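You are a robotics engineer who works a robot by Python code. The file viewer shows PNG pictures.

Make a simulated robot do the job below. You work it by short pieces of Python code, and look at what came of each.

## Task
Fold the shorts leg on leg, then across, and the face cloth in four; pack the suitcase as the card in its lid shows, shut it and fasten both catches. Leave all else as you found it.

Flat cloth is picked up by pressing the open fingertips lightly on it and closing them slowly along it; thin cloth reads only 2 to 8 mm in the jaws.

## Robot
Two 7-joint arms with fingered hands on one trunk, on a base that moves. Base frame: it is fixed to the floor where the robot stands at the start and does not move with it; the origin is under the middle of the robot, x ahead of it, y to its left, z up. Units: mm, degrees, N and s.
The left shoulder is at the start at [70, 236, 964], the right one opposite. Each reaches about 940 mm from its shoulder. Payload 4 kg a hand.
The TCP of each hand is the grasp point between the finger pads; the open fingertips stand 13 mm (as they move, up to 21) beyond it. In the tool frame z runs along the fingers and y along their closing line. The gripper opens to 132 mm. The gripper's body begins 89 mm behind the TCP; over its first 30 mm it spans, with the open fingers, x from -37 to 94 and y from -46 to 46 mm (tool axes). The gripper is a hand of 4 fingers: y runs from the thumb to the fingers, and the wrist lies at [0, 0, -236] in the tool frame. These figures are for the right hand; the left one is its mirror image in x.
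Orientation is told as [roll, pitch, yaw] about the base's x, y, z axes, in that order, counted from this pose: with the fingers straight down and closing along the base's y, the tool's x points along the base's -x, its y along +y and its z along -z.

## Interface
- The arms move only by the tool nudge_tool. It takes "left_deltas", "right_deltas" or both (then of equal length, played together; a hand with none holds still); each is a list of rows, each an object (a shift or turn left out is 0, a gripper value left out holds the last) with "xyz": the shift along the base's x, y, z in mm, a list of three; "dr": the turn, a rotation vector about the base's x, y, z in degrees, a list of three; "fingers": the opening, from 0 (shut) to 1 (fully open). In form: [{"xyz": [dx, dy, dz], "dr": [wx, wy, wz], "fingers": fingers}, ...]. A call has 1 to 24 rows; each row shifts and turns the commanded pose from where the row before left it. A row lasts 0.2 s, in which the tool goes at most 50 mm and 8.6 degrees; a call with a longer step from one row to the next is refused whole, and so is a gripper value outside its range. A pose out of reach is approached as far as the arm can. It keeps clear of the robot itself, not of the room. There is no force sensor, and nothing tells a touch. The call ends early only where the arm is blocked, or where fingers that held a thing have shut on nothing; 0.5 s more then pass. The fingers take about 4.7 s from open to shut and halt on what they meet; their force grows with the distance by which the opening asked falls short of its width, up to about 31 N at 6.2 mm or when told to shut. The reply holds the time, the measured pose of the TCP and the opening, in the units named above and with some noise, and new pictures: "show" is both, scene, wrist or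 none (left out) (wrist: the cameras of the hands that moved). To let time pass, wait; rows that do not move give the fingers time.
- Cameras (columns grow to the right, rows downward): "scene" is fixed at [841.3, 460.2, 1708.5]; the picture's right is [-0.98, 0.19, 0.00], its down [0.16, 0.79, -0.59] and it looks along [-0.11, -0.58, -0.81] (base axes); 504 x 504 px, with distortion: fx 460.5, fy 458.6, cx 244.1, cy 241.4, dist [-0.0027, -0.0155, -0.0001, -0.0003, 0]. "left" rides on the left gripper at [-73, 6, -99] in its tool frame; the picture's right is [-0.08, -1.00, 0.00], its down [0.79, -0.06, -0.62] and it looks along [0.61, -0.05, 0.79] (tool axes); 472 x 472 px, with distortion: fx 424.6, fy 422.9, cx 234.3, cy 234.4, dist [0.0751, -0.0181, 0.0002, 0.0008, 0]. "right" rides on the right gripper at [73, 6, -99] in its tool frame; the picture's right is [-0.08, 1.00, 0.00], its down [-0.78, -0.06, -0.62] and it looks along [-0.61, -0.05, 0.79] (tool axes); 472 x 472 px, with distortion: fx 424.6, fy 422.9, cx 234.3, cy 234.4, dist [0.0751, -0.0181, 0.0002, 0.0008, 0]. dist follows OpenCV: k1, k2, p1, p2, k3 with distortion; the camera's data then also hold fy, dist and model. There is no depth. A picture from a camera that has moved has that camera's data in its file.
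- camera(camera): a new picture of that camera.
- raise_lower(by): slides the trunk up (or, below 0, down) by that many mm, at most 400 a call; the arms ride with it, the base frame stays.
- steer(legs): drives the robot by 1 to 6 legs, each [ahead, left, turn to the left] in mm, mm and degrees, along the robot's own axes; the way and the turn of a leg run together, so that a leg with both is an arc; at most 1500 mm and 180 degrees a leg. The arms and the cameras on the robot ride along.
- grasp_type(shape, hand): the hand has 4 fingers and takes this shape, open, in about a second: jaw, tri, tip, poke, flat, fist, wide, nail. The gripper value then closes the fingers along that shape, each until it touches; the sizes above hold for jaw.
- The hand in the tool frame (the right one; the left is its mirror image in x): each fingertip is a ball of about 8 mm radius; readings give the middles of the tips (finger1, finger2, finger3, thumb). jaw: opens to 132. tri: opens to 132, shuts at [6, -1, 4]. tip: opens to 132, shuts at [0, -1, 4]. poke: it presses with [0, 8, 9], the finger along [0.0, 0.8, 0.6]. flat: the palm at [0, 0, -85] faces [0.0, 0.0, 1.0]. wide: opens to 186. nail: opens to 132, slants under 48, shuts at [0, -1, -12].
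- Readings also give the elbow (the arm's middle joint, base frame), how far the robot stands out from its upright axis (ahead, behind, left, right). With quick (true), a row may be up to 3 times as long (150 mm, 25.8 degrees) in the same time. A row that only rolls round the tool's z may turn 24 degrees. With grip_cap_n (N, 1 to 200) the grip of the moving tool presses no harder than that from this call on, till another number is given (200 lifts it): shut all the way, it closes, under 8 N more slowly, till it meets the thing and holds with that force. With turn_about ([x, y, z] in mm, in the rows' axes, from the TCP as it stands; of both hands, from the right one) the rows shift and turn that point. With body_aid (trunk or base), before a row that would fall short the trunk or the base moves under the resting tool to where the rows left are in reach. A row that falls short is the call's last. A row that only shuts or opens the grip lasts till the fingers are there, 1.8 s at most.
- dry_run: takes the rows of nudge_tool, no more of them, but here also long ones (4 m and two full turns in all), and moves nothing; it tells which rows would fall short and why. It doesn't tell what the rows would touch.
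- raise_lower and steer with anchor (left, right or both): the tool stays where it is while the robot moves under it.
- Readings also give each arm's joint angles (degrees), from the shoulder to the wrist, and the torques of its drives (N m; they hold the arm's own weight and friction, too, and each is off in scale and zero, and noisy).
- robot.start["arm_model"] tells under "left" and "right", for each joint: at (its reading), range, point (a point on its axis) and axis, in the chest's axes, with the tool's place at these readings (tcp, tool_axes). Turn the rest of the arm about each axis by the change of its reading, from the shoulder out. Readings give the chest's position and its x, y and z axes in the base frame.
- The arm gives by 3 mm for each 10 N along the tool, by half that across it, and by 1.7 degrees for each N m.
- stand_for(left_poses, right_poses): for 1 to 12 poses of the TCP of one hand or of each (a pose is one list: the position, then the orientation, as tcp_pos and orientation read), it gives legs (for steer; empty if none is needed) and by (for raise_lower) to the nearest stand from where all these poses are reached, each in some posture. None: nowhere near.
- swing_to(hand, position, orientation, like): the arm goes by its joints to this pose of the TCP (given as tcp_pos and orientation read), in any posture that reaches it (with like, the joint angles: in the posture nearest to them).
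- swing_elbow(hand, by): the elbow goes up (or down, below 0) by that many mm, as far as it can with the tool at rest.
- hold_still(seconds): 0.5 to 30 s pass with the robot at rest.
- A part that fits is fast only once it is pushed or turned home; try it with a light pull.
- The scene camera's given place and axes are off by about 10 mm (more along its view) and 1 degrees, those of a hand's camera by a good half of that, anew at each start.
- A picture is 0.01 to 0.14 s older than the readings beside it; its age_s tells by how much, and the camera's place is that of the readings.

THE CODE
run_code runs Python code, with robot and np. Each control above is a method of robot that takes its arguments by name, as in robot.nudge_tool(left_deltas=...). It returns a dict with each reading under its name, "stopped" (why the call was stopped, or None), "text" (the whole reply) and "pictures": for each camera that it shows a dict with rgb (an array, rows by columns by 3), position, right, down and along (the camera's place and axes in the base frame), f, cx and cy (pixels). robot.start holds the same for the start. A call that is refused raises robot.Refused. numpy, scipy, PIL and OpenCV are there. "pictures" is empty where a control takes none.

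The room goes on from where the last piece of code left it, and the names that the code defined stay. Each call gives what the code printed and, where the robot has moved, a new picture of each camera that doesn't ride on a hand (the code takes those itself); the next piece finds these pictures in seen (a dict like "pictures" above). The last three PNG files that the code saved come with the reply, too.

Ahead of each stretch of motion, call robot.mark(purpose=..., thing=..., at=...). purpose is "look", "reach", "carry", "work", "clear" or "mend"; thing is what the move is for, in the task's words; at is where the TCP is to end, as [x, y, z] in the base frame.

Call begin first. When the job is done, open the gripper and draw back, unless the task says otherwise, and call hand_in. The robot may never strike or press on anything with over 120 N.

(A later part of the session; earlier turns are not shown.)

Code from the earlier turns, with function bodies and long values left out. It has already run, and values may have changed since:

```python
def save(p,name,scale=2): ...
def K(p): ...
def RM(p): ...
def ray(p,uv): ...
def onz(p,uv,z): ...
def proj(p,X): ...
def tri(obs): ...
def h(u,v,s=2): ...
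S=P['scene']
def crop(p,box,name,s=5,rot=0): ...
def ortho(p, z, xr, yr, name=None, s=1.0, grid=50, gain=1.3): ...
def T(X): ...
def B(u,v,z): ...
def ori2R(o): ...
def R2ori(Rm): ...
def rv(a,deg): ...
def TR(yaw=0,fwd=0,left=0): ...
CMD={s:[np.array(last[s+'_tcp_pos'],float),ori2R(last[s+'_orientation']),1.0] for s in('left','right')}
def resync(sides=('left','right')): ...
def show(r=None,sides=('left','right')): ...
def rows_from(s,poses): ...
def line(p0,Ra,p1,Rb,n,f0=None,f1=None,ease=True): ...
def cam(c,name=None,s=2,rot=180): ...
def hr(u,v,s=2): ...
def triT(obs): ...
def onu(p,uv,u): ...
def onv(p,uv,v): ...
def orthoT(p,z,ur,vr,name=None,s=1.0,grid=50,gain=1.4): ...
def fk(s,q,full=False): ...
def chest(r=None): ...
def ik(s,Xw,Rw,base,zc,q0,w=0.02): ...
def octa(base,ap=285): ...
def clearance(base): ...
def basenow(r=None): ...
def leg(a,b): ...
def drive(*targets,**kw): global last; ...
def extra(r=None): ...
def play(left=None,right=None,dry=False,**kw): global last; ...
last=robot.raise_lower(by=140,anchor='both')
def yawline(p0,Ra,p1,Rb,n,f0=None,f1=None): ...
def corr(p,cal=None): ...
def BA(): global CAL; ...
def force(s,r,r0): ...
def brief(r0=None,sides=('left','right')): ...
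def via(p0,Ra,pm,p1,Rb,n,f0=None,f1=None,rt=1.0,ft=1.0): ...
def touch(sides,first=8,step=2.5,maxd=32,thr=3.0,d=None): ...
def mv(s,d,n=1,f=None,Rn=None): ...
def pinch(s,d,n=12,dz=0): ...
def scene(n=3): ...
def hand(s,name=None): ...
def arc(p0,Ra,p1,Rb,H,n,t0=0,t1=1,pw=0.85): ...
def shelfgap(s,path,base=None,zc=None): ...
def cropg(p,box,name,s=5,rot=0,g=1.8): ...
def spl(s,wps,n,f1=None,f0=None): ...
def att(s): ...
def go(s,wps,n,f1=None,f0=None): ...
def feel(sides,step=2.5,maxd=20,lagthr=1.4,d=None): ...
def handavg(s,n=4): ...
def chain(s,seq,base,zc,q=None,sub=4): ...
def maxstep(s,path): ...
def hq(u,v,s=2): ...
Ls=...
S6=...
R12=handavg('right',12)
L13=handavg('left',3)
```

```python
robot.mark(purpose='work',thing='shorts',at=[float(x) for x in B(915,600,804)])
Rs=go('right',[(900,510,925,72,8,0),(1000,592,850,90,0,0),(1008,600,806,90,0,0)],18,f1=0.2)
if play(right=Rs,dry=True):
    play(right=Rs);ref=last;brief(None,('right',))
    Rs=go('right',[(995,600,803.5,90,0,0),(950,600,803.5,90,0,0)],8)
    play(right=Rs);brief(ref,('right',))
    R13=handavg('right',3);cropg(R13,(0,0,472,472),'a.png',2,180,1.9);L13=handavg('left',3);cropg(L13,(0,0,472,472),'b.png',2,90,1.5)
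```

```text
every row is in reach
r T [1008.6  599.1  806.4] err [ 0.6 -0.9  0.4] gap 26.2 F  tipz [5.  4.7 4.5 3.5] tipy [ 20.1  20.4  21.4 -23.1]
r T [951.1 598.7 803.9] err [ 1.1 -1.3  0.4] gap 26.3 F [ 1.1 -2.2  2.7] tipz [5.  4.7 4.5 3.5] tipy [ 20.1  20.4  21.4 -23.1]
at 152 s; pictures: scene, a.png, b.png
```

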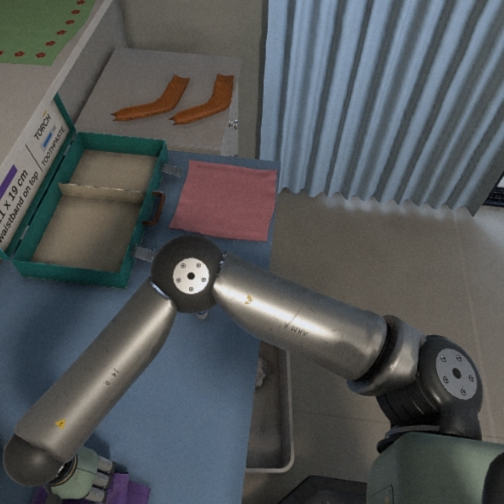

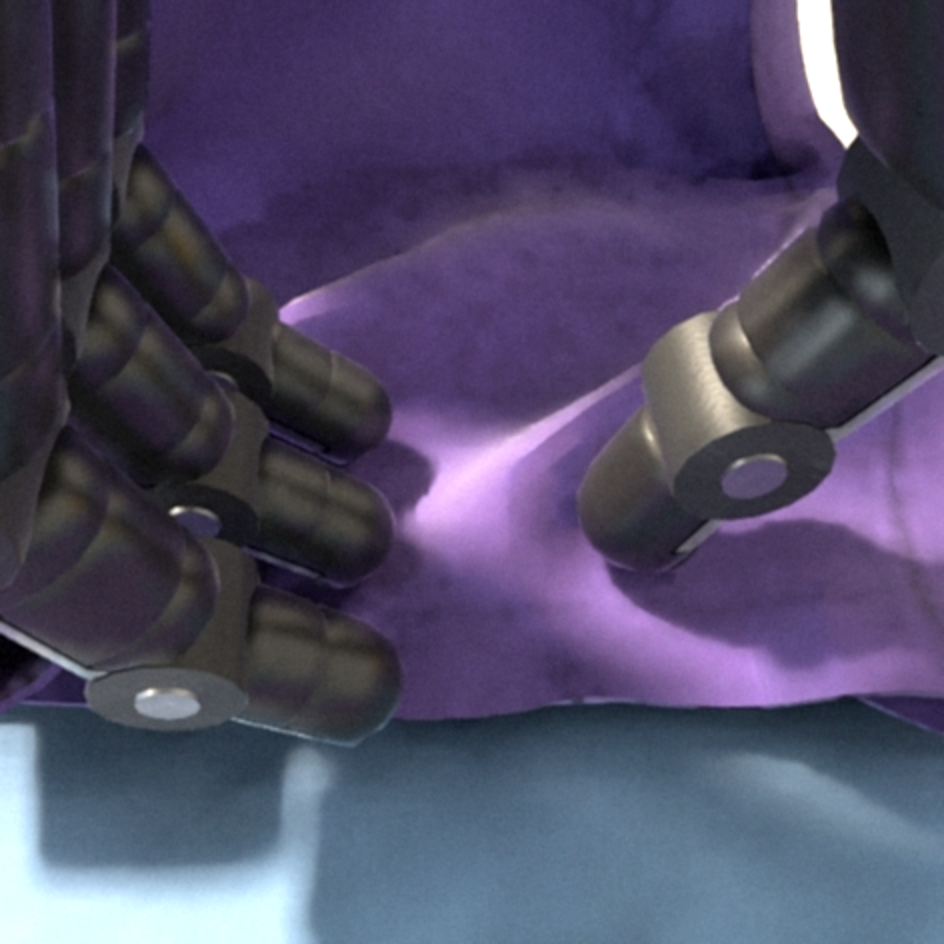

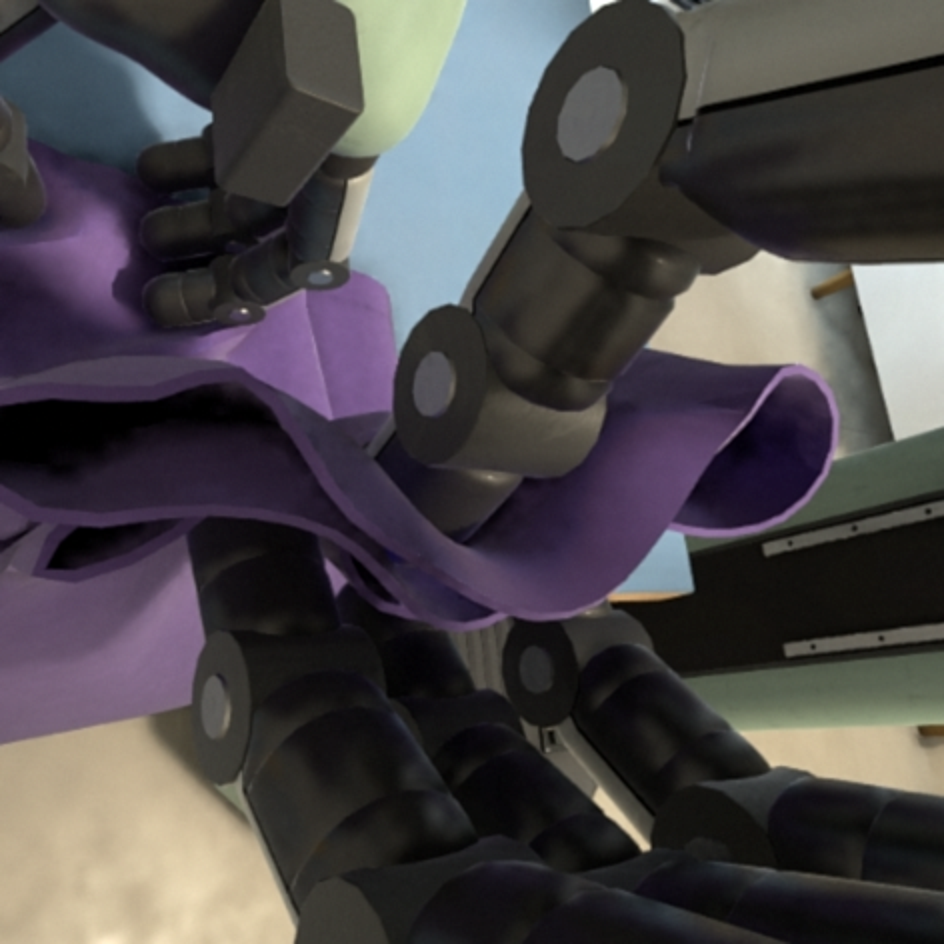

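```python
robot.mark(purpose='clear',thing='shorts',at=[float(x) for x in B(900,455,935)])
Rs=go('right',[(940,598,820,90,0,0),(925,560,880,90,0,0),(900,455,935,88,0,0)],12,f1=0.6)
play(right=Rs);brief(None,('right',))
R13=handavg('right',4);cropg(R13,(0,0,472,472),'a.png',2,180,1.7);S6=scene(6);orthoT(S6,792,(800,1150),(460,700),'b.png',3,25,2.0);orthoT(R13,790,(780,1130),(500,760),'c.png',3,25,1.7)
```

```text
r T [901.5 453.6 935.4] err [ 1.5 -1.4  0.4] gap 77.6 F  tipz [5.  5.2 5.4 3.5] tipy [ 46.9  47.3  46.6 -49. ]
at 155 s; pictures: scene, a.png, b.png, c.png
```

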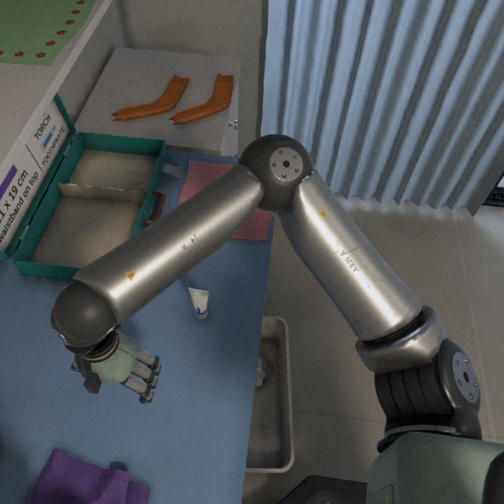

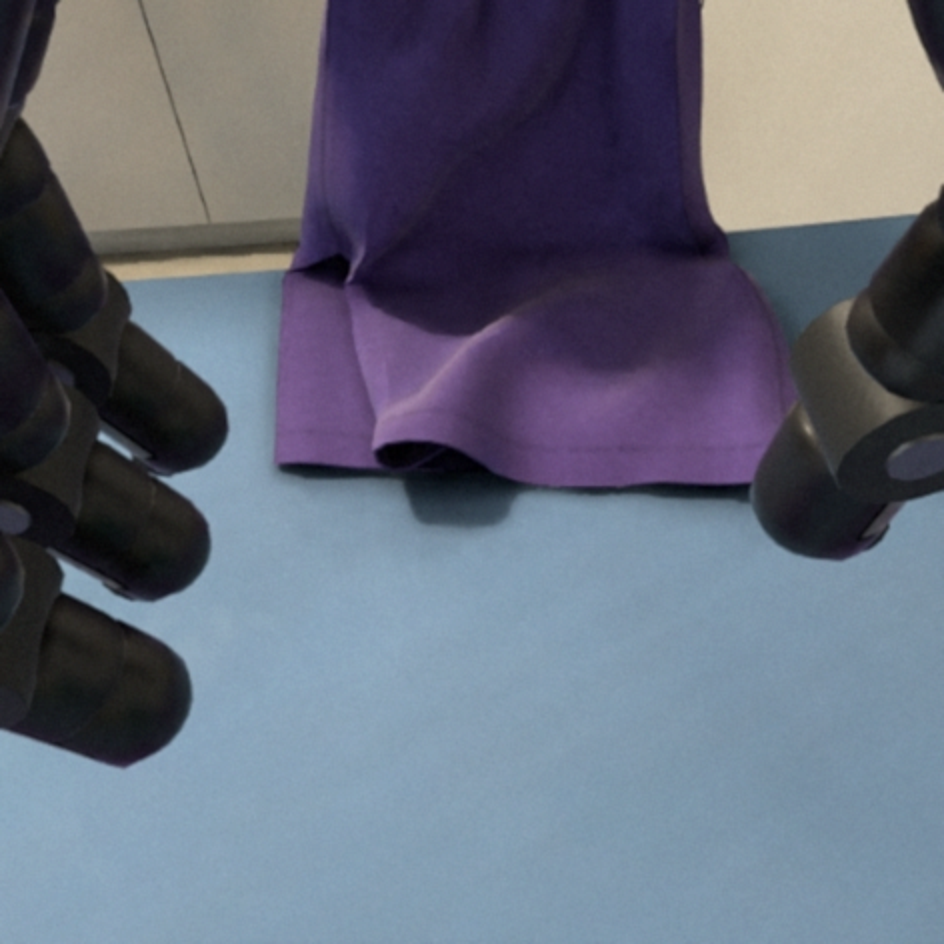

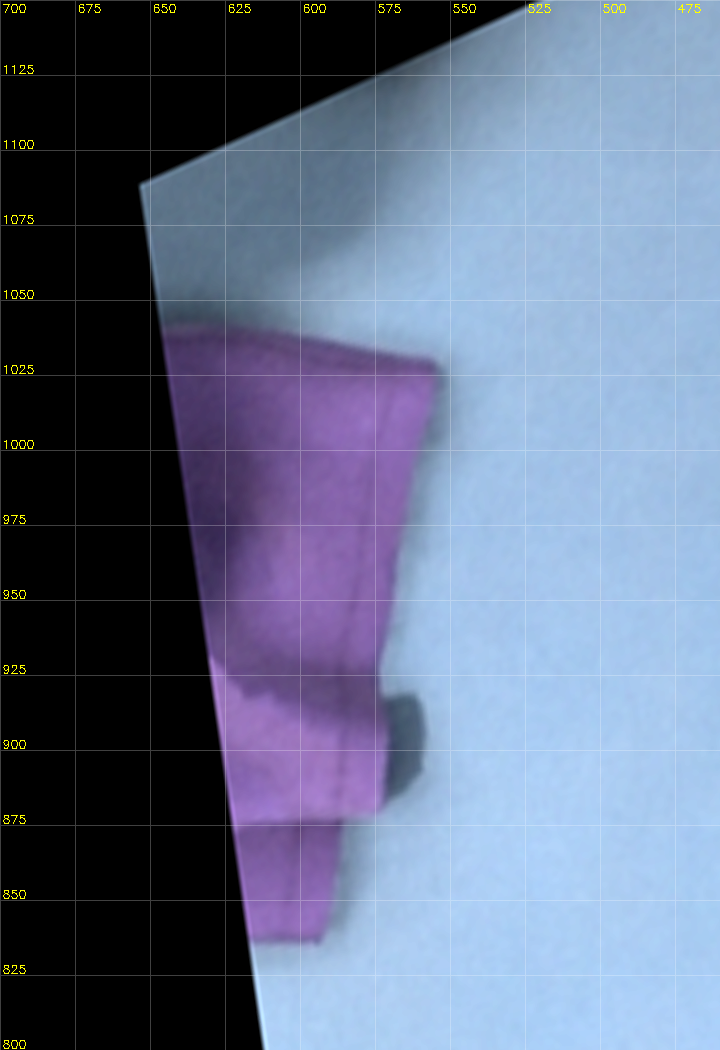

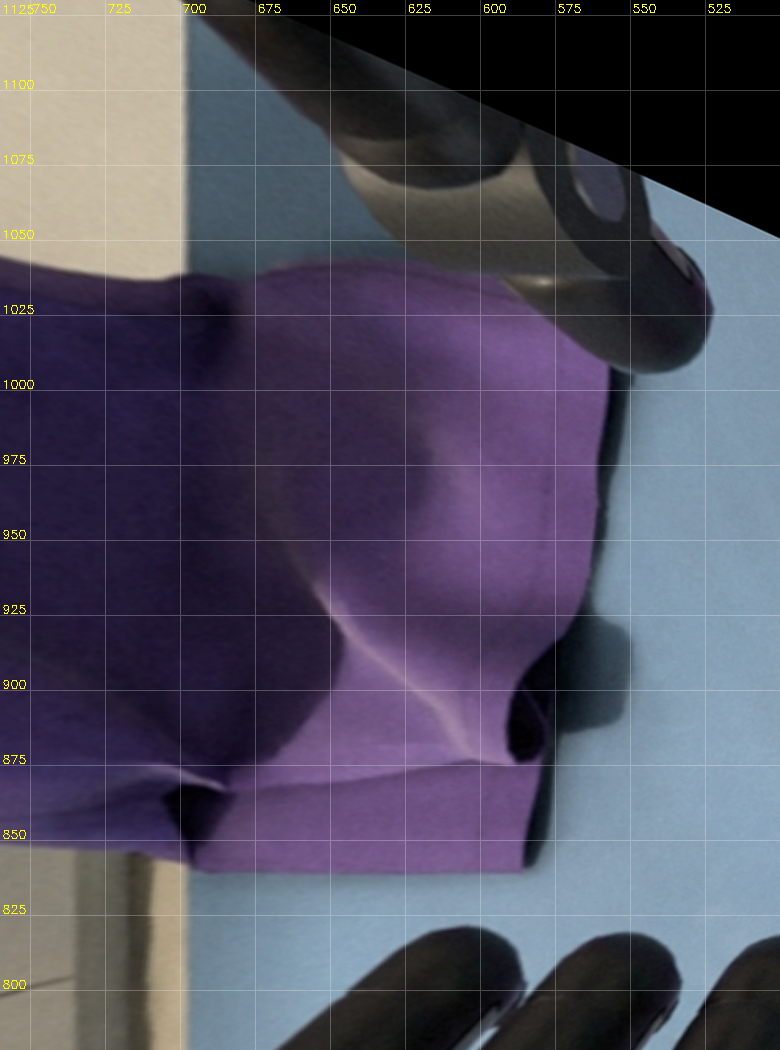

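```python
robot.mark(purpose='work',thing='shorts',at=[float(x) for x in B(920,634,822)])
Ls=go('left',[(936,704,918,-3,0,-11),(929,672,882,-6,0,-5),(923,646,848,-9,0,1),(920,635,824,-10,0,4)],16)
if play(Ls,dry=True):
    play(Ls);brief(None,('left',))
    R13=handavg('right',4);cropg(R13,(0,0,472,472),'a.png',2,180,1.7);S6=scene(6);orthoT(S6,795,(800,1150),(460,700),'b.png',3,25,2.0);L13=handavg('left',3);cropg(L13,(0,0,472,472),'c.png',2,90,1.7)
```

```text
every row is in reach
l T [921.  634.5 824.7] err [ 1.  -0.5  0.7] gap 0.0 F  tipz [3.1 6.8 2.5 1. ] tipy [ 3.1 15.4  2.3 -3.1]
at 159 s; pictures: scene, a.png, b.png, c.png
```

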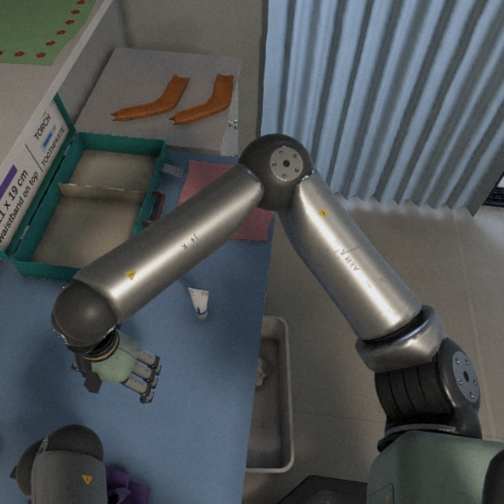

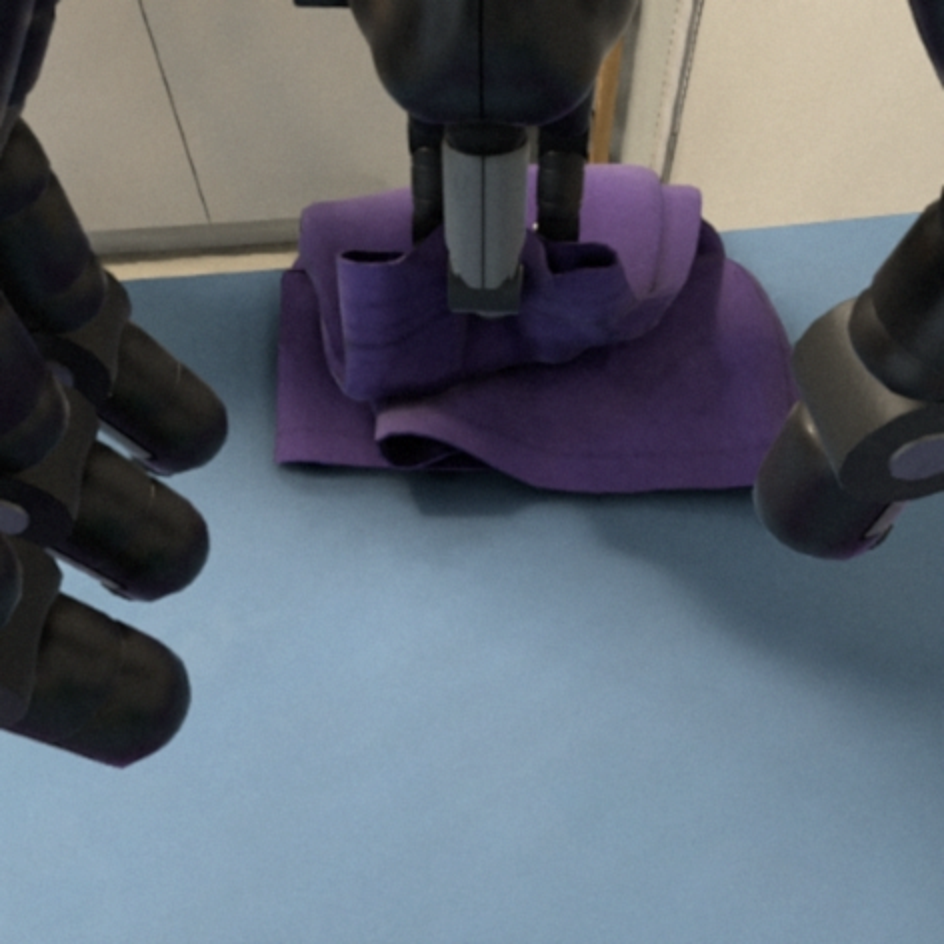

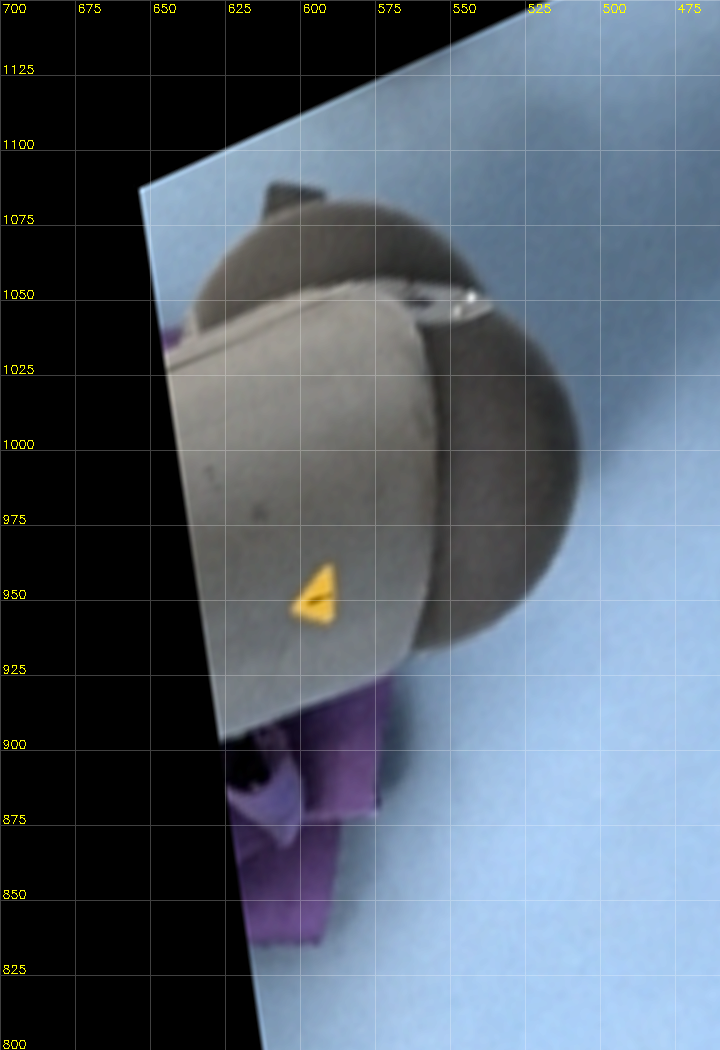

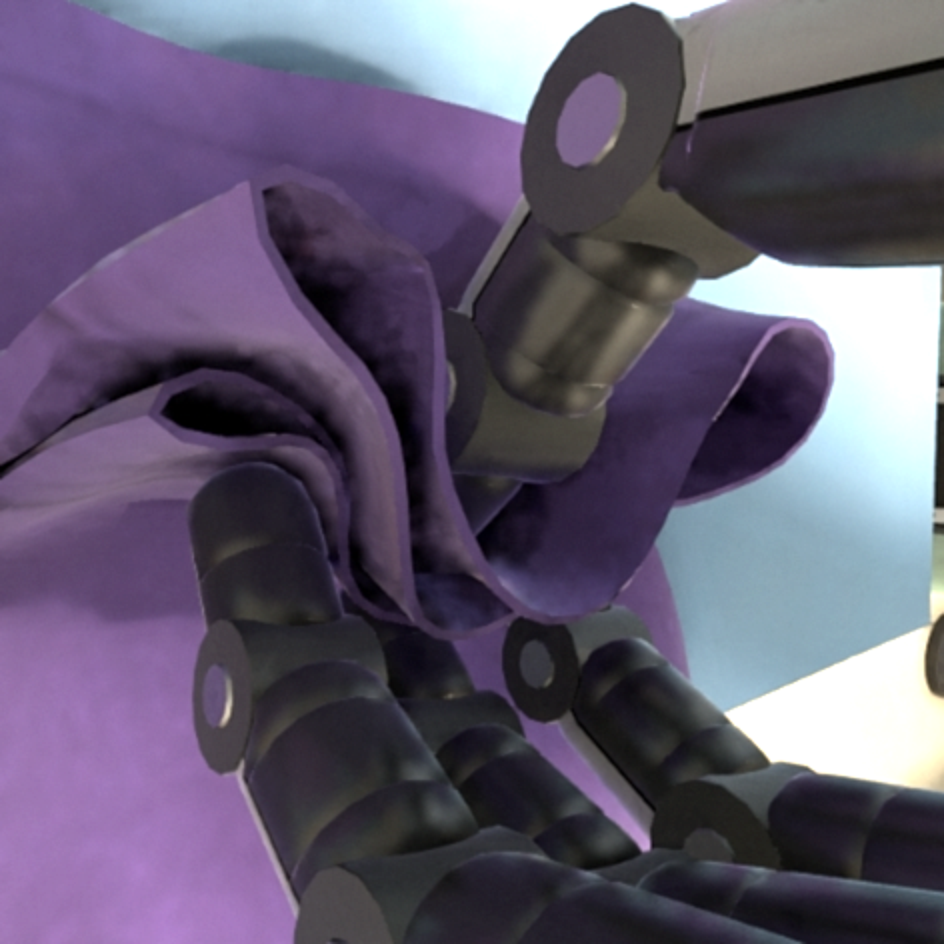

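```python
for uv in [(310,205),(400,190),(620,165),(690,186)]: print(uv,[T(onz(R13,hr(*uv),z)) for z in (805,815,825)])
for uv in [(350,395),(470,375),(560,360),(640,335)]: print('base',uv,[T(onz(R13,hr(*uv),z)) for z in (797,805)])
print('corner top',triT([(R13,hr(338,256)),(L13,hq(832,365))]),triT([(R13,hr(615,262)),(L13,hq(250,185))]))
for uv in [(276,462),(540,490),(750,486)]: print('hem',uv,[T(onz(R13,hr(*uv),z)) for z in (786,)])
```

```text
(310, 205) [array([853.6, 721.4, 805. ]), array([855.5, 706.5, 815. ]), array([857.3, 691.7, 825. ])]
(400, 190) [array([894.3, 727.9, 805. ]), array([894.3, 712.8, 815. ]), array([894.4, 697.6, 825. ])]
(620, 165) [array([996.9, 733.8, 805. ]), array([992.5, 718.4, 815. ]), array([988. , 702.9, 825. ])]
(690, 186) [array([1024.4,  712.9,  805. ]), array([1018.8,  698.4,  815. ]), array([1013.1,  683.9,  825. ])]
base (350, 395) [array([868.2, 610. , 797. ]), array([869.1, 602.3, 805. ])]
base (470, 375) [array([914.4, 615.1, 797. ]), array([913.8, 607.2, 805. ])]
base (560, 360) [array([950.2, 618.8, 797. ]), array([948.3, 610.8, 805. ])]
base (640, 335) [array([984. , 628.7, 797. ]), array([981. , 620.4, 805. ])]
corner top (array([872.9, 615.3, 855.6]), [1.1, 1.1]) (array([960.9, 600.6, 857.1]), [0.1, 0.1])
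hem (276, 462) [array([839. , 589.5, 786. ])]
hem (540, 490) [array([934.5, 564.9, 786. ])]
hem (750, 486) [array([1009.2,  557.8,  786. ])]
at 159 s; pictures: none, as the robot has not moved
```

```python
Ls=go('left',[(924,660,876,-8,0,0),(930,700,912,-6,0,-4),(928,700,886,-7,0,0),(924,688,850,-9,0,5),(921,677,826,-10,0,10)],18)
if play(Ls,dry=True):
    robot.mark(purpose='work',thing='shorts',at=[float(x) for x in Ls[-1][0]])
    play(Ls);brief(None,('left',))
    R13=handavg('right',4);cropg(R13,(0,0,472,472),'a.png',2,180,1.7);L13=handavg('left',3);cropg(L13,(0,0,472,472),'c.png',2,90,1.7)
```

```text
every row is in reach
l T [922.1 676.7 827.1] err [ 1.1 -0.3  1.1] gap 0.0 F  tipz [3.2 8.5 2.5 1.3] tipy [ 2.3 16.8  2.3 -2.1]
at 163 s; pictures: scene, a.png, c.png
```

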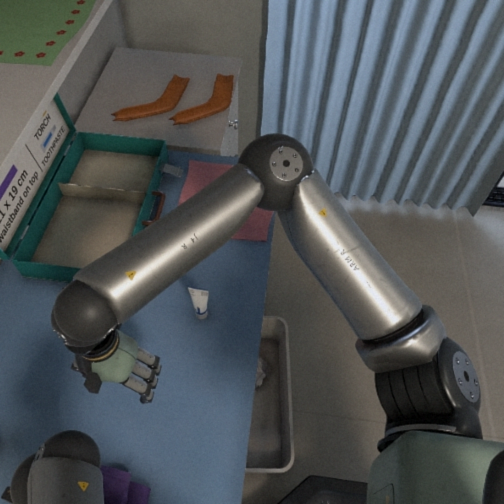

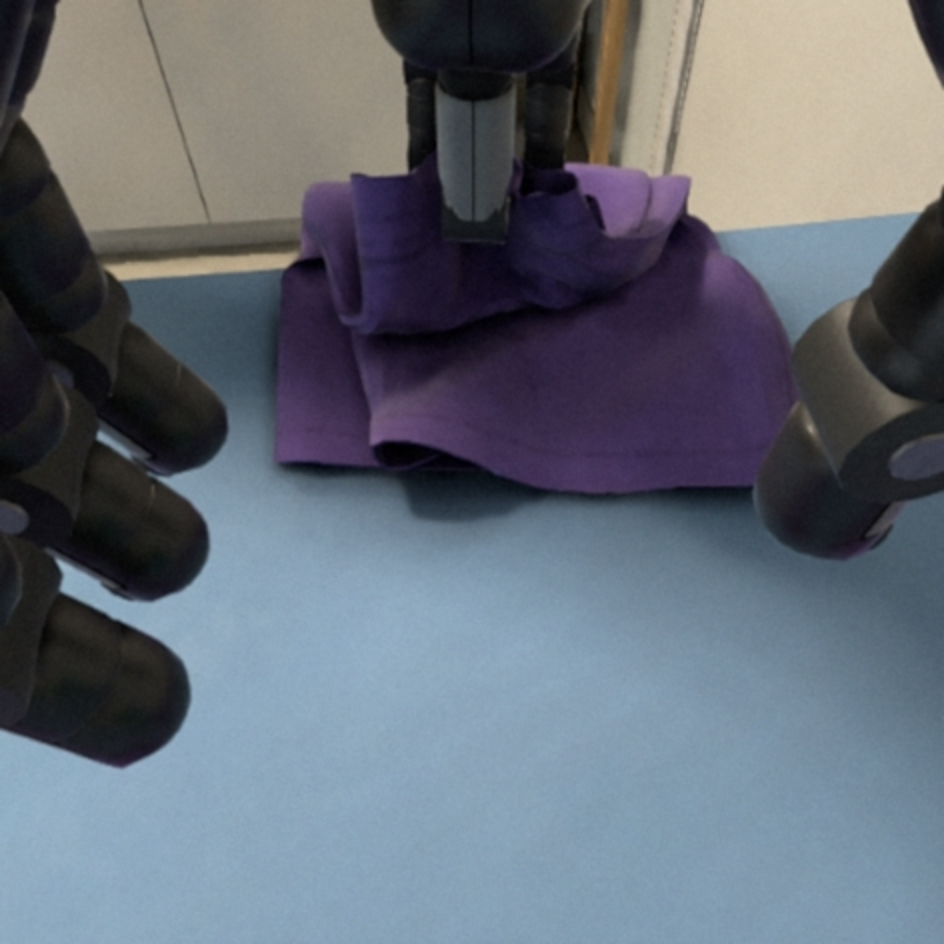

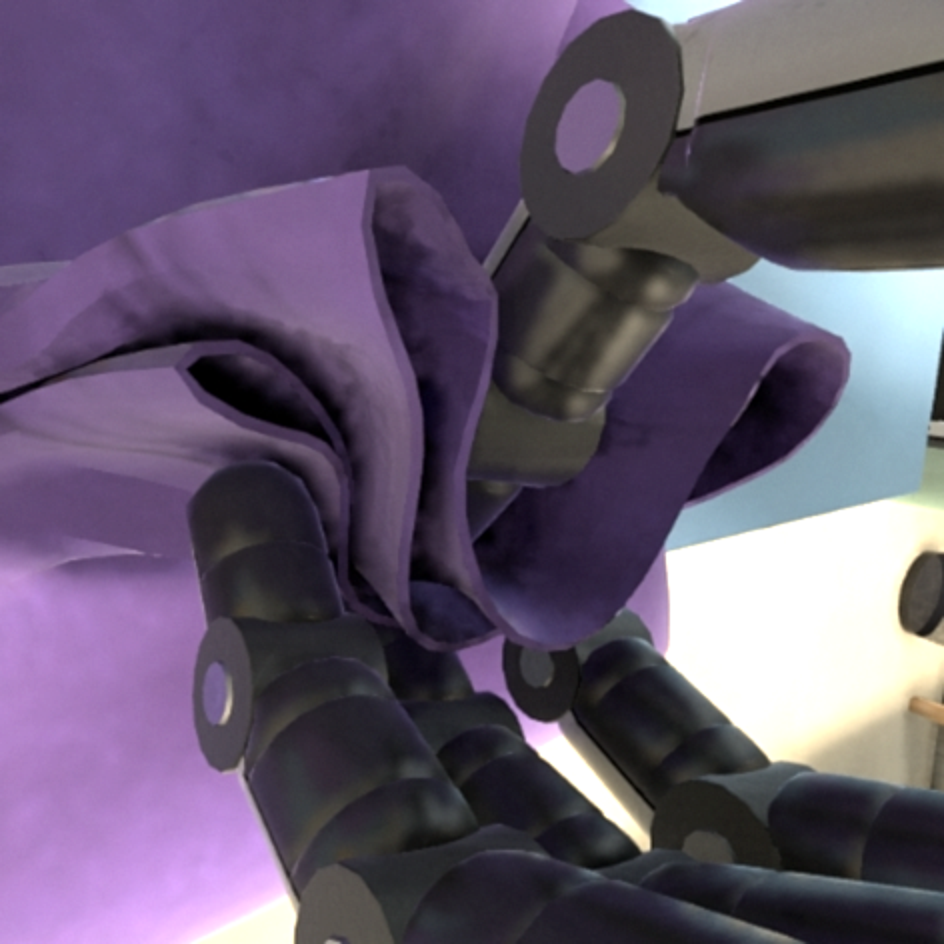

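```python
robot.mark(purpose='clear',thing='shorts',at=[float(x) for x in B(915,622,835)])
p,Rm,_=CMD['left']
Ls=line(p,Rm,B(917,648,829),TR(-10,0,2),12,0.0,0.5,ease=False)+line(B(917,648,829),TR(-10,0,2),B(913,624,829),TR(-10,0,0),6,0.5,0.6,ease=False)
if play(Ls,dry=True):
    play(Ls);brief(None,('left',))
    R13=handavg('right',4);cropg(R13,(0,0,472,472),'a.png',2,180,1.7);L13=handavg('left',3);cropg(L13,(0,0,472,472),'c.png',2,90,1.7)
```

```text
every row is in reach
l T [914.4 623.7 829.3] err [ 1.4 -0.3  0.3] gap 77.7 F  tipz [4.6 4.7 4.3 4.3] tipy [ 47.3  46.4  46.6 -48.3]
at 168 s; pictures: scene, a.png, c.png
```

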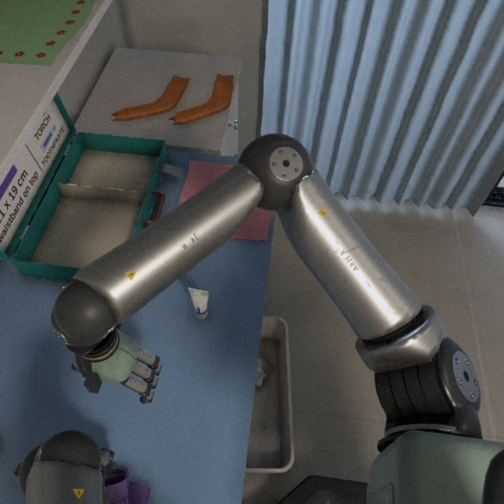

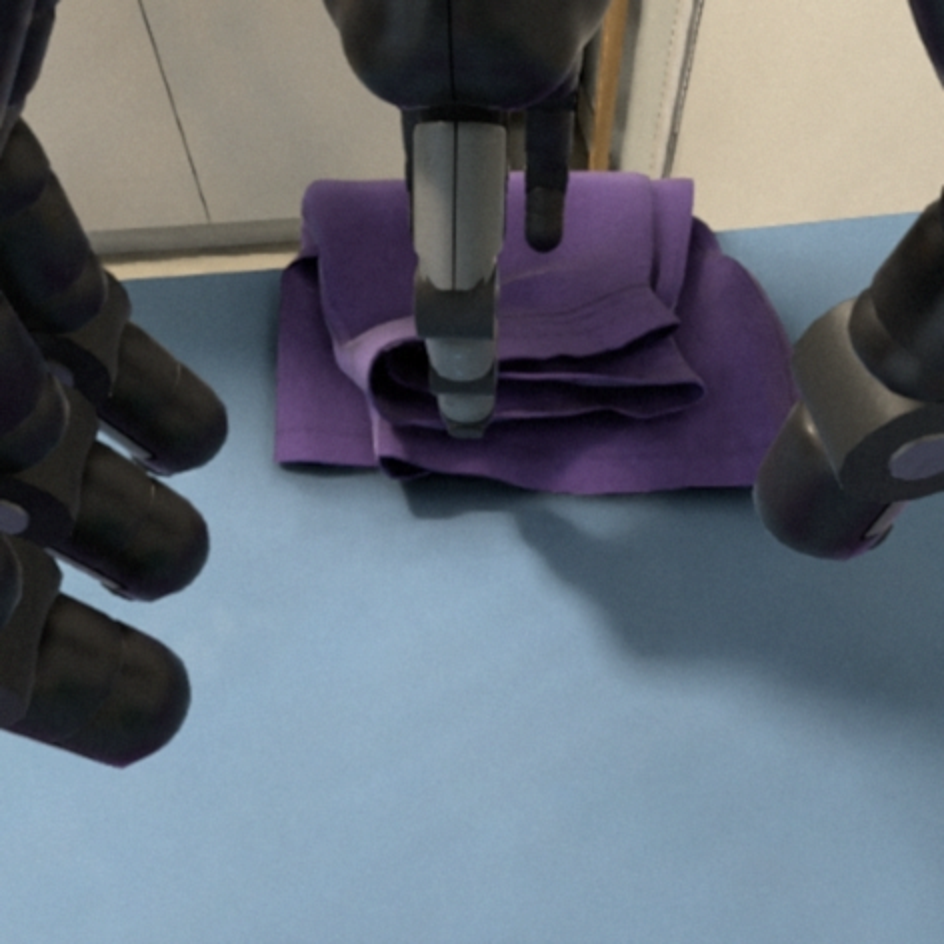

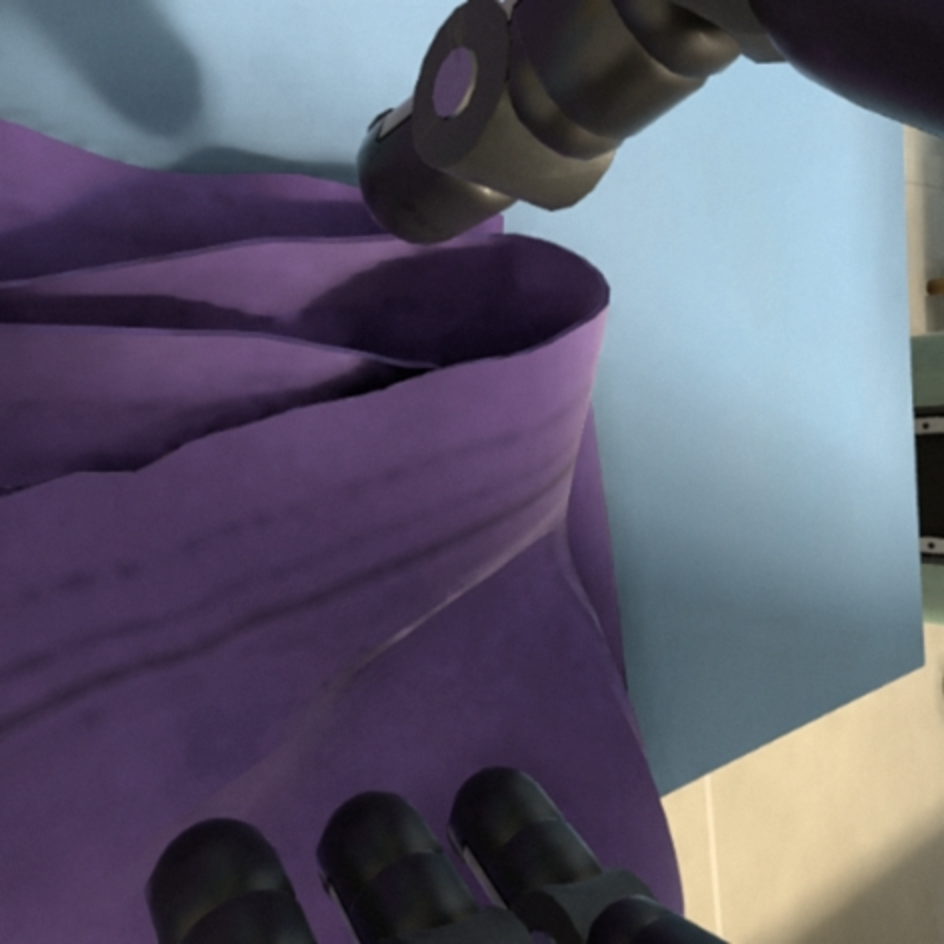

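```python
Ls=go('left',[(914,630,875,-8,0,0),(925,700,960,35,0,0),(930,750,1000,85,0,0)],16,f1=0.6)
if play(Ls,dry=True):
    robot.mark(purpose='clear',thing='shorts',at=[float(x) for x in Ls[-1][0]])
    play(Ls);brief(None,('left',))
    R14=handavg('right',4);cropg(R14,(0,0,472,472),'a.png',2,180,1.7);L14=handavg('left',4);cropg(L14,(0,0,472,472),'b.png',2,180,1.6);orthoT(L14,797,(790,1100),(500,790),'c.png',3,25,1.7)
```

```text
every row is in reach
Traceback (most recent call last):
  File "code64", line 5, in <module>
    play(Ls);brief(None,('left',))
    ~~~~^^^^
  File "code13", line 29, in play
    r=robot.nudge_tool(**{k+'_deltas':rows_from(k,v[i:i+step]) for k,v in seq.items()},**kw);last=r
Refused: row 7 steps farther than a row can; nothing moved
at 168 s; pictures: scene
```

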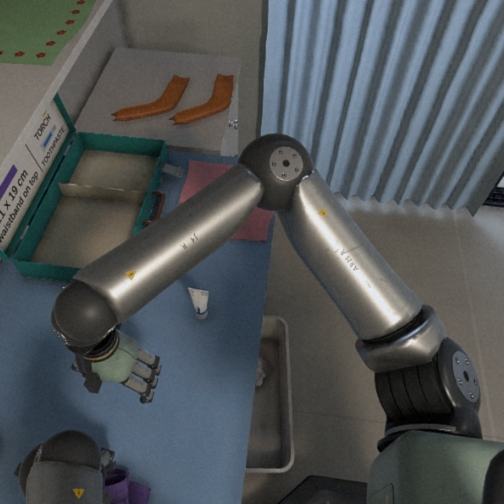

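```python
def go(s,wps,n,f1=None,f0=None):
    while True:
        P_=spl(s,[att(s)]+list(wps),n,f1,f0);a,b=maxstep(s,P_)
        if a<=48 and b<=8.3: return P_
        n+=1
Ls=go('left',[(914,630,875,-8,0,0),(925,700,960,35,0,0),(930,750,1000,85,0,0)],16,f1=0.6)
play(Ls);brief(None,('left',))
R14=handavg('right',4);cropg(R14,(0,0,472,472),'a.png',2,180,1.7);L14=handavg('left',4);cropg(L14,(0,0,472,472),'b.png',2,180,1.6);orthoT(L14,797,(790,1100),(500,790),'c.png',3,25,1.7)
```

```text
l T [ 931.1  749.4 1000.1] err [ 1.1 -0.6  0.1] gap 79.0 F  tipz [4.6 4.7 4.3 3.1] tipy [ 47.3  46.4  46.6 -49.5]
at 172 s; pictures: scene, a.png, b.png, c.png
```

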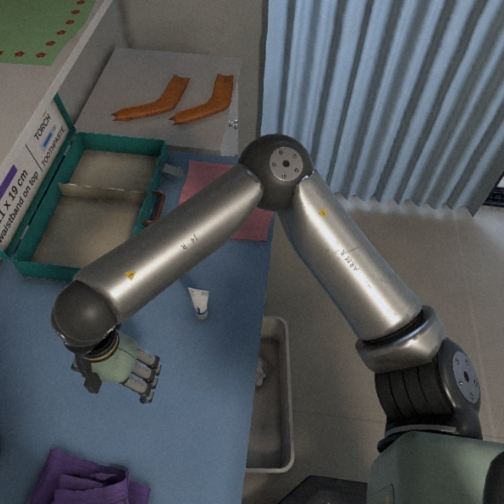

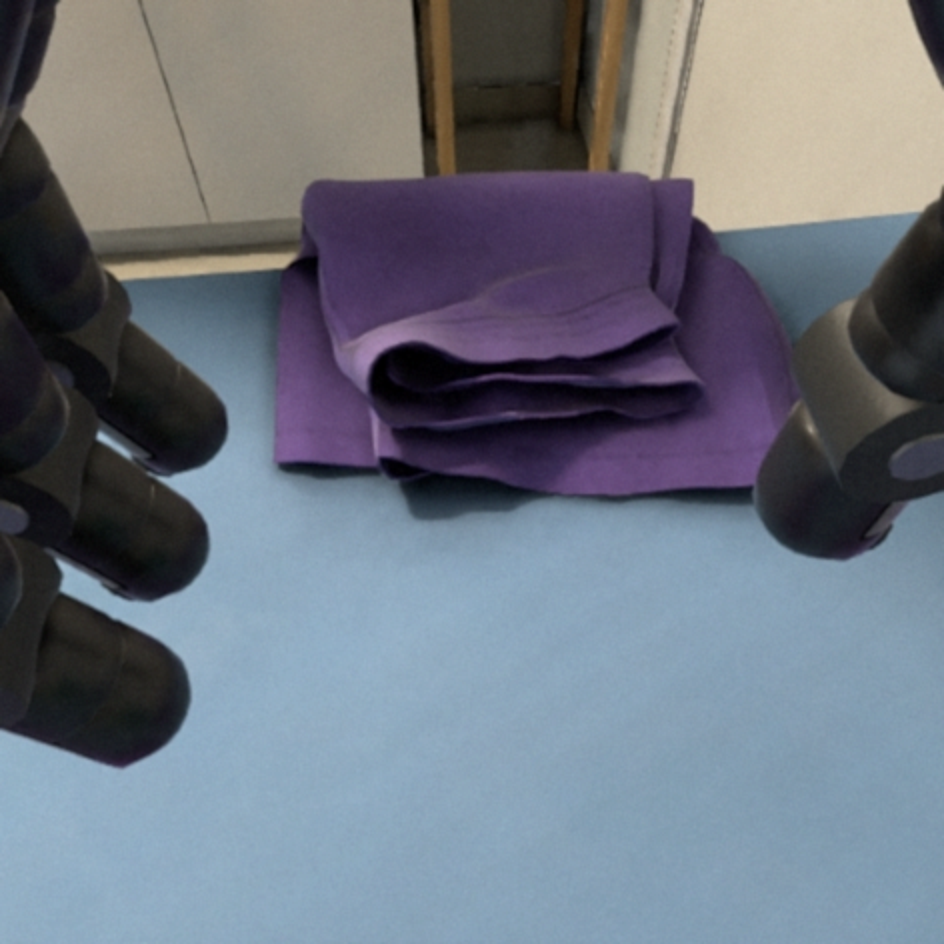

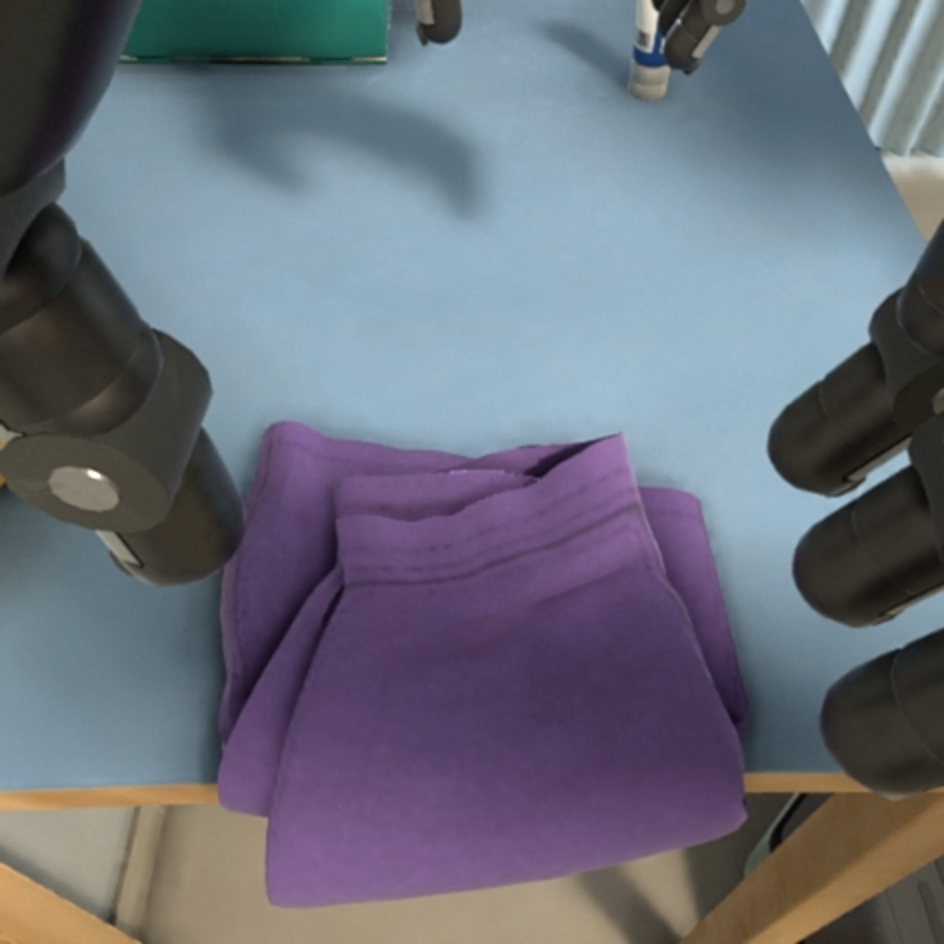

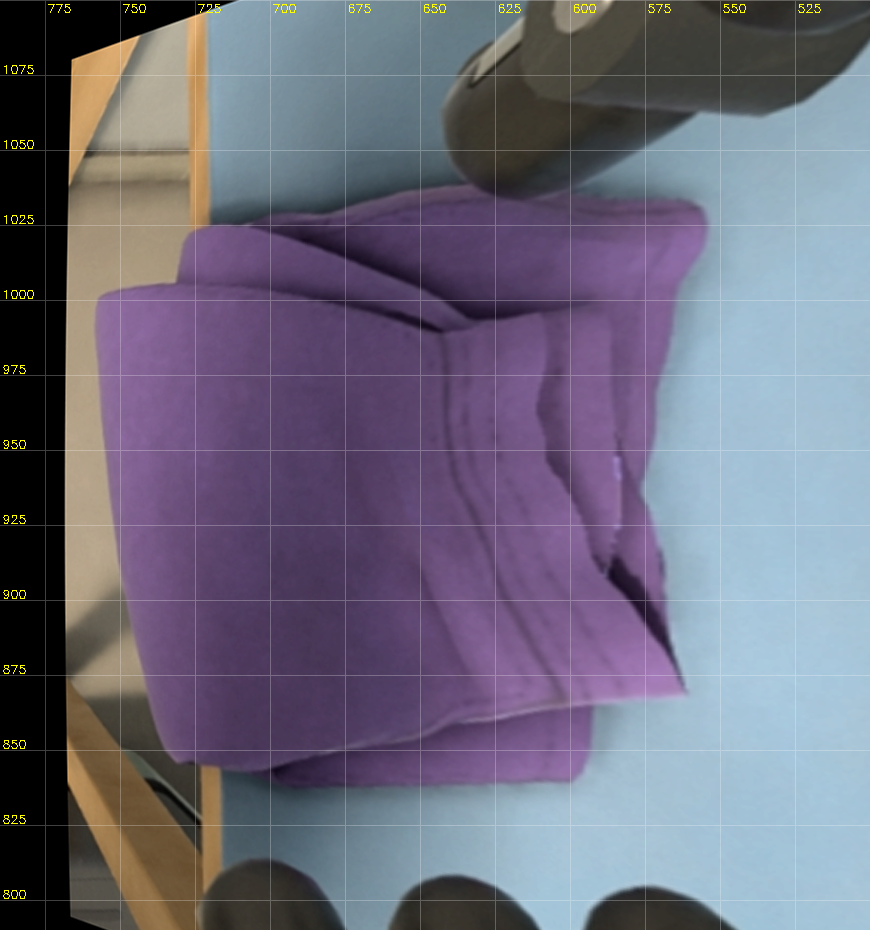

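```python
a=basenow();w1=(228,560,0);w2=(225,-105,0)
def pathclear(*ws):
    return [min(clearance(tuple(np.array(p)+(np.array(q)-np.array(p))*t))[0] for t in np.linspace(0,1,15)) for p,q in zip(ws[:-1],ws[1:])]
print(pathclear(a,w1,w2),pathclear(a,(215,600,0),w2))
robot.mark(purpose='reach',thing='face cloth',at=[float(x) for x in B(760,-290,985)])
play(right=go('right',[(905,505,985,90,0,0)],5,f1=0.6))
drive((215,600,0),w2);show()
L15=handavg('left',3);cropg(L15,(0,0,472,472),'a.png',2,180,1.6);R15=handavg('right',3);cropg(R15,(0,0,472,472),'b.png',2,180,1.6)
```

```text
[34, 25] [34, 34]
[[-155.6000692069295, -89.01490645026314, -0.1999999999999993], [10.000000000000016, -705.0, 0.0]] -> [ 221.4 -104.6   -0.1] (74, array([580.5,  10.9])) None
t 178.2 stopped None base [177.7, -168.5, -18.3] chest z 1103.5
  left T [ 784.5  -46.5 1000.5] err [0. 0. 0.] 0.0 gap 79.0 q [133.9, 7.5, -122.9, 82.2, -72.1, 46.4, -25.9] elbow [ 555.6  151.1 1332.8]
     tau [17.79, 1.81, 5.64, -5.46, 0.03, -0.06, 0.0] tips [[-23.0, 47.3, 4.6], [-0.7, 46.4, 4.7], [22.6, 46.6, 4.3], [0.4, -49.5, 3.1]]
  right T [ 759.2 -292.2  984.7] err [0. 0. 0.] 0.0 gap 77.8 q [136.2, 27.5, -124.6, 97.6, -75.1, 38.2, -27.3] elbow [ 526.1 -476.4 1323.1]
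     tau [17.45, -1.6, 6.91, -4.08, 0.0, 0.0, -0.04] tips [[22.9, 46.9, 5.0], [-0.1, 48.7, 5.3], [-23.0, 46.6, 5.4], [-0.4, -49.0, 3.5]]
at 178 s; pictures: scene, a.png, b.png
```

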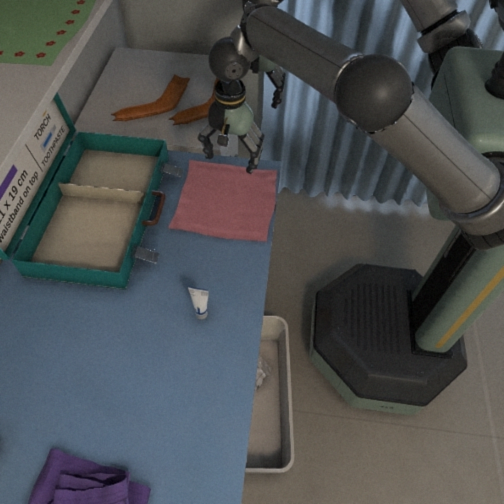

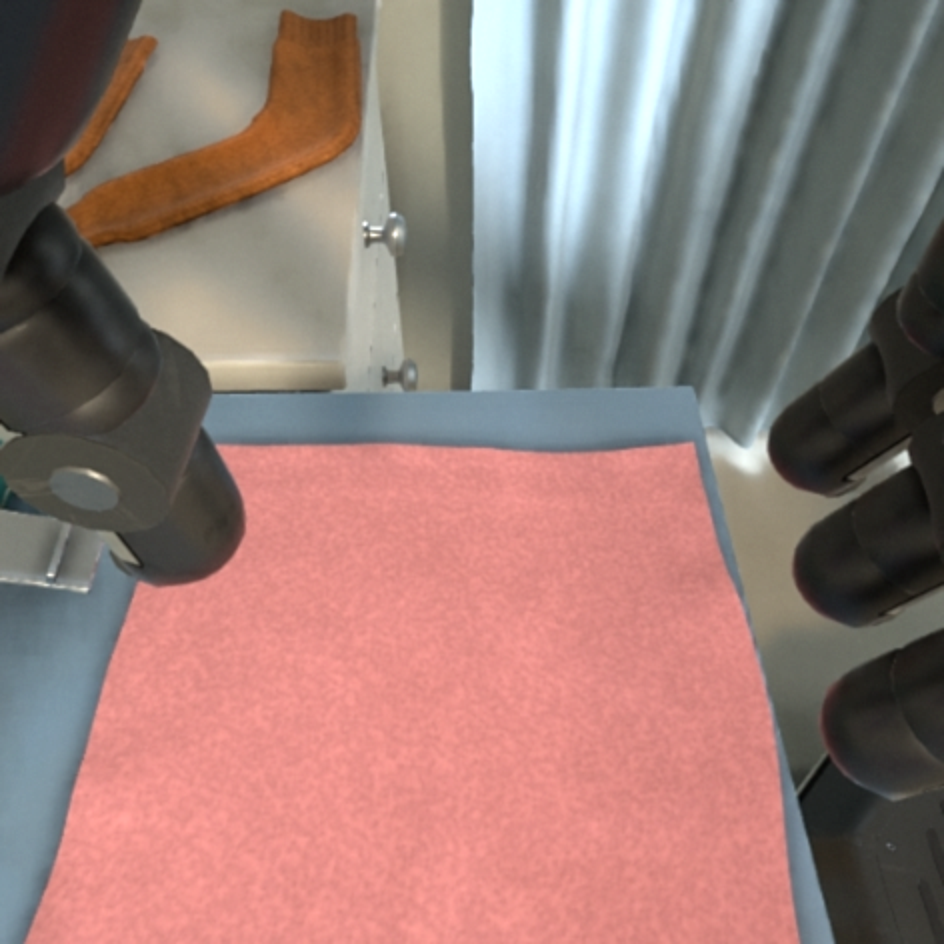

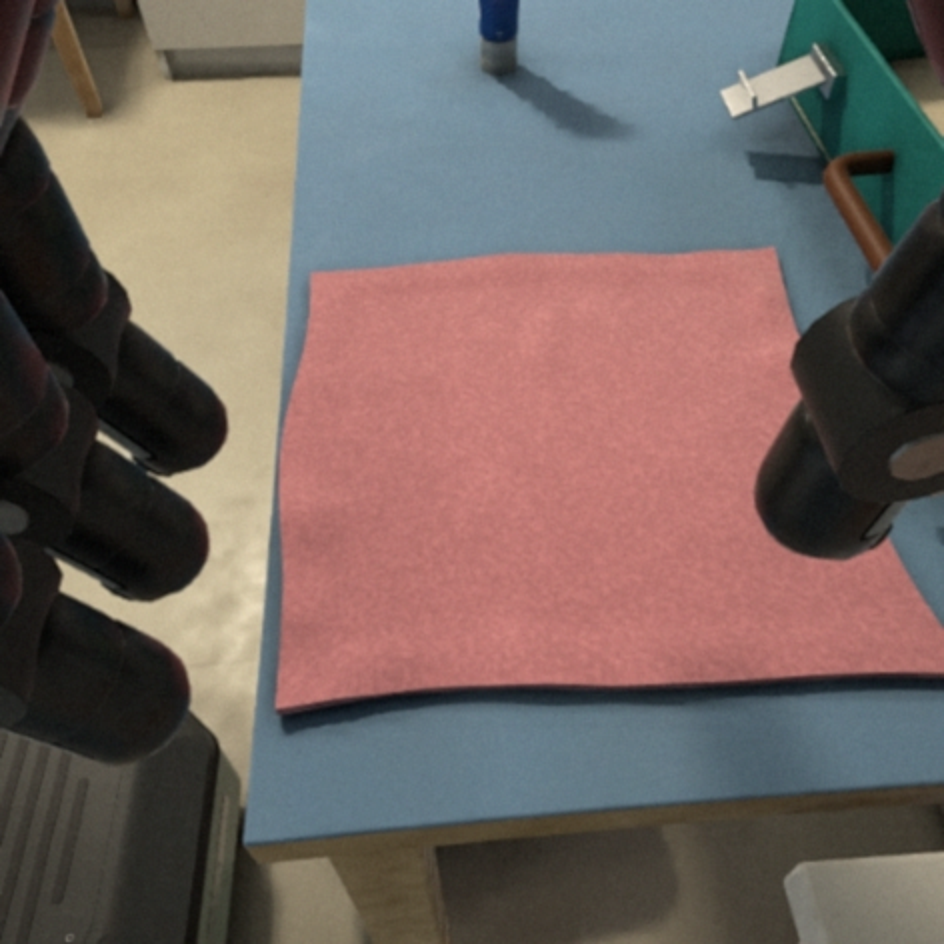

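```python
for n,uv in dict(NL=(311,272),NR=(276,710),FL=(775,247),NM=(280,480),tcorner=(245,845),tedge=(305,5)).items(): print('R',n,T(onz(R15,hr(*uv),787 if n[0]!='t' else 784)))
for n,uv in dict(NR=(694,442),tcorner=(692,386),tedge=(835,940),e=(798,940),f=(28,940)).items(): print('L',n,T(onz(L15,hr(*uv),787 if n[0]!='t' else 784)))
print('NR',triT([(R15,hr(276,710)),(L15,hr(694,442))]),'tc',triT([(R15,hr(245,845)),(L15,hr(692,386))]))
S7=scene(6);cS=corr(S)
print('side table',triT([(L15,hr(346,362)),(R15,hr(800,866))]),'knob',triT([(L15,hr(397,234)),(cS,h(471,247))]))
orthoT(R15,787,(650,1010),(-280,60),'a.png',3,25,1.5)
cropg(R15,(30,390,130,472),'b.png',10,180,1.6);cropg(S7,(240,250,480,480),'c.png',4,0,2.2)
```

```text
R NL [691.9  10.7 787. ]
R NR [ 688.7 -234.7  787. ]
R FL [941.7   5.5 787. ]
R NM [ 683.4 -129.5  787. ]
R tcorner [ 681.2 -278.6  784. ]
R tedge [677.3 323.7 784. ]
L NR [ 685.5 -236.9  787. ]
L tcorner [ 679.5 -276.2  784. ]
L tedge [675.3 -30.9 784. ]
L e [688.  -30.2 787. ]
L f [930.7 -32.4 787. ]
NR (array([ 687.6, -235.2,  788.8]), [1.4, 1.4]) tc (array([ 679.8, -277.9,  782.1]), [0.9, 0.9])
side table (array([ 858.1, -298.5,  780.5]), [2.2, 2.2]) knob (array([ 842.1, -468.8,  734.9]), [1.6, 1.6])
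at 178 s; pictures: a.png, b.png, c.png
```

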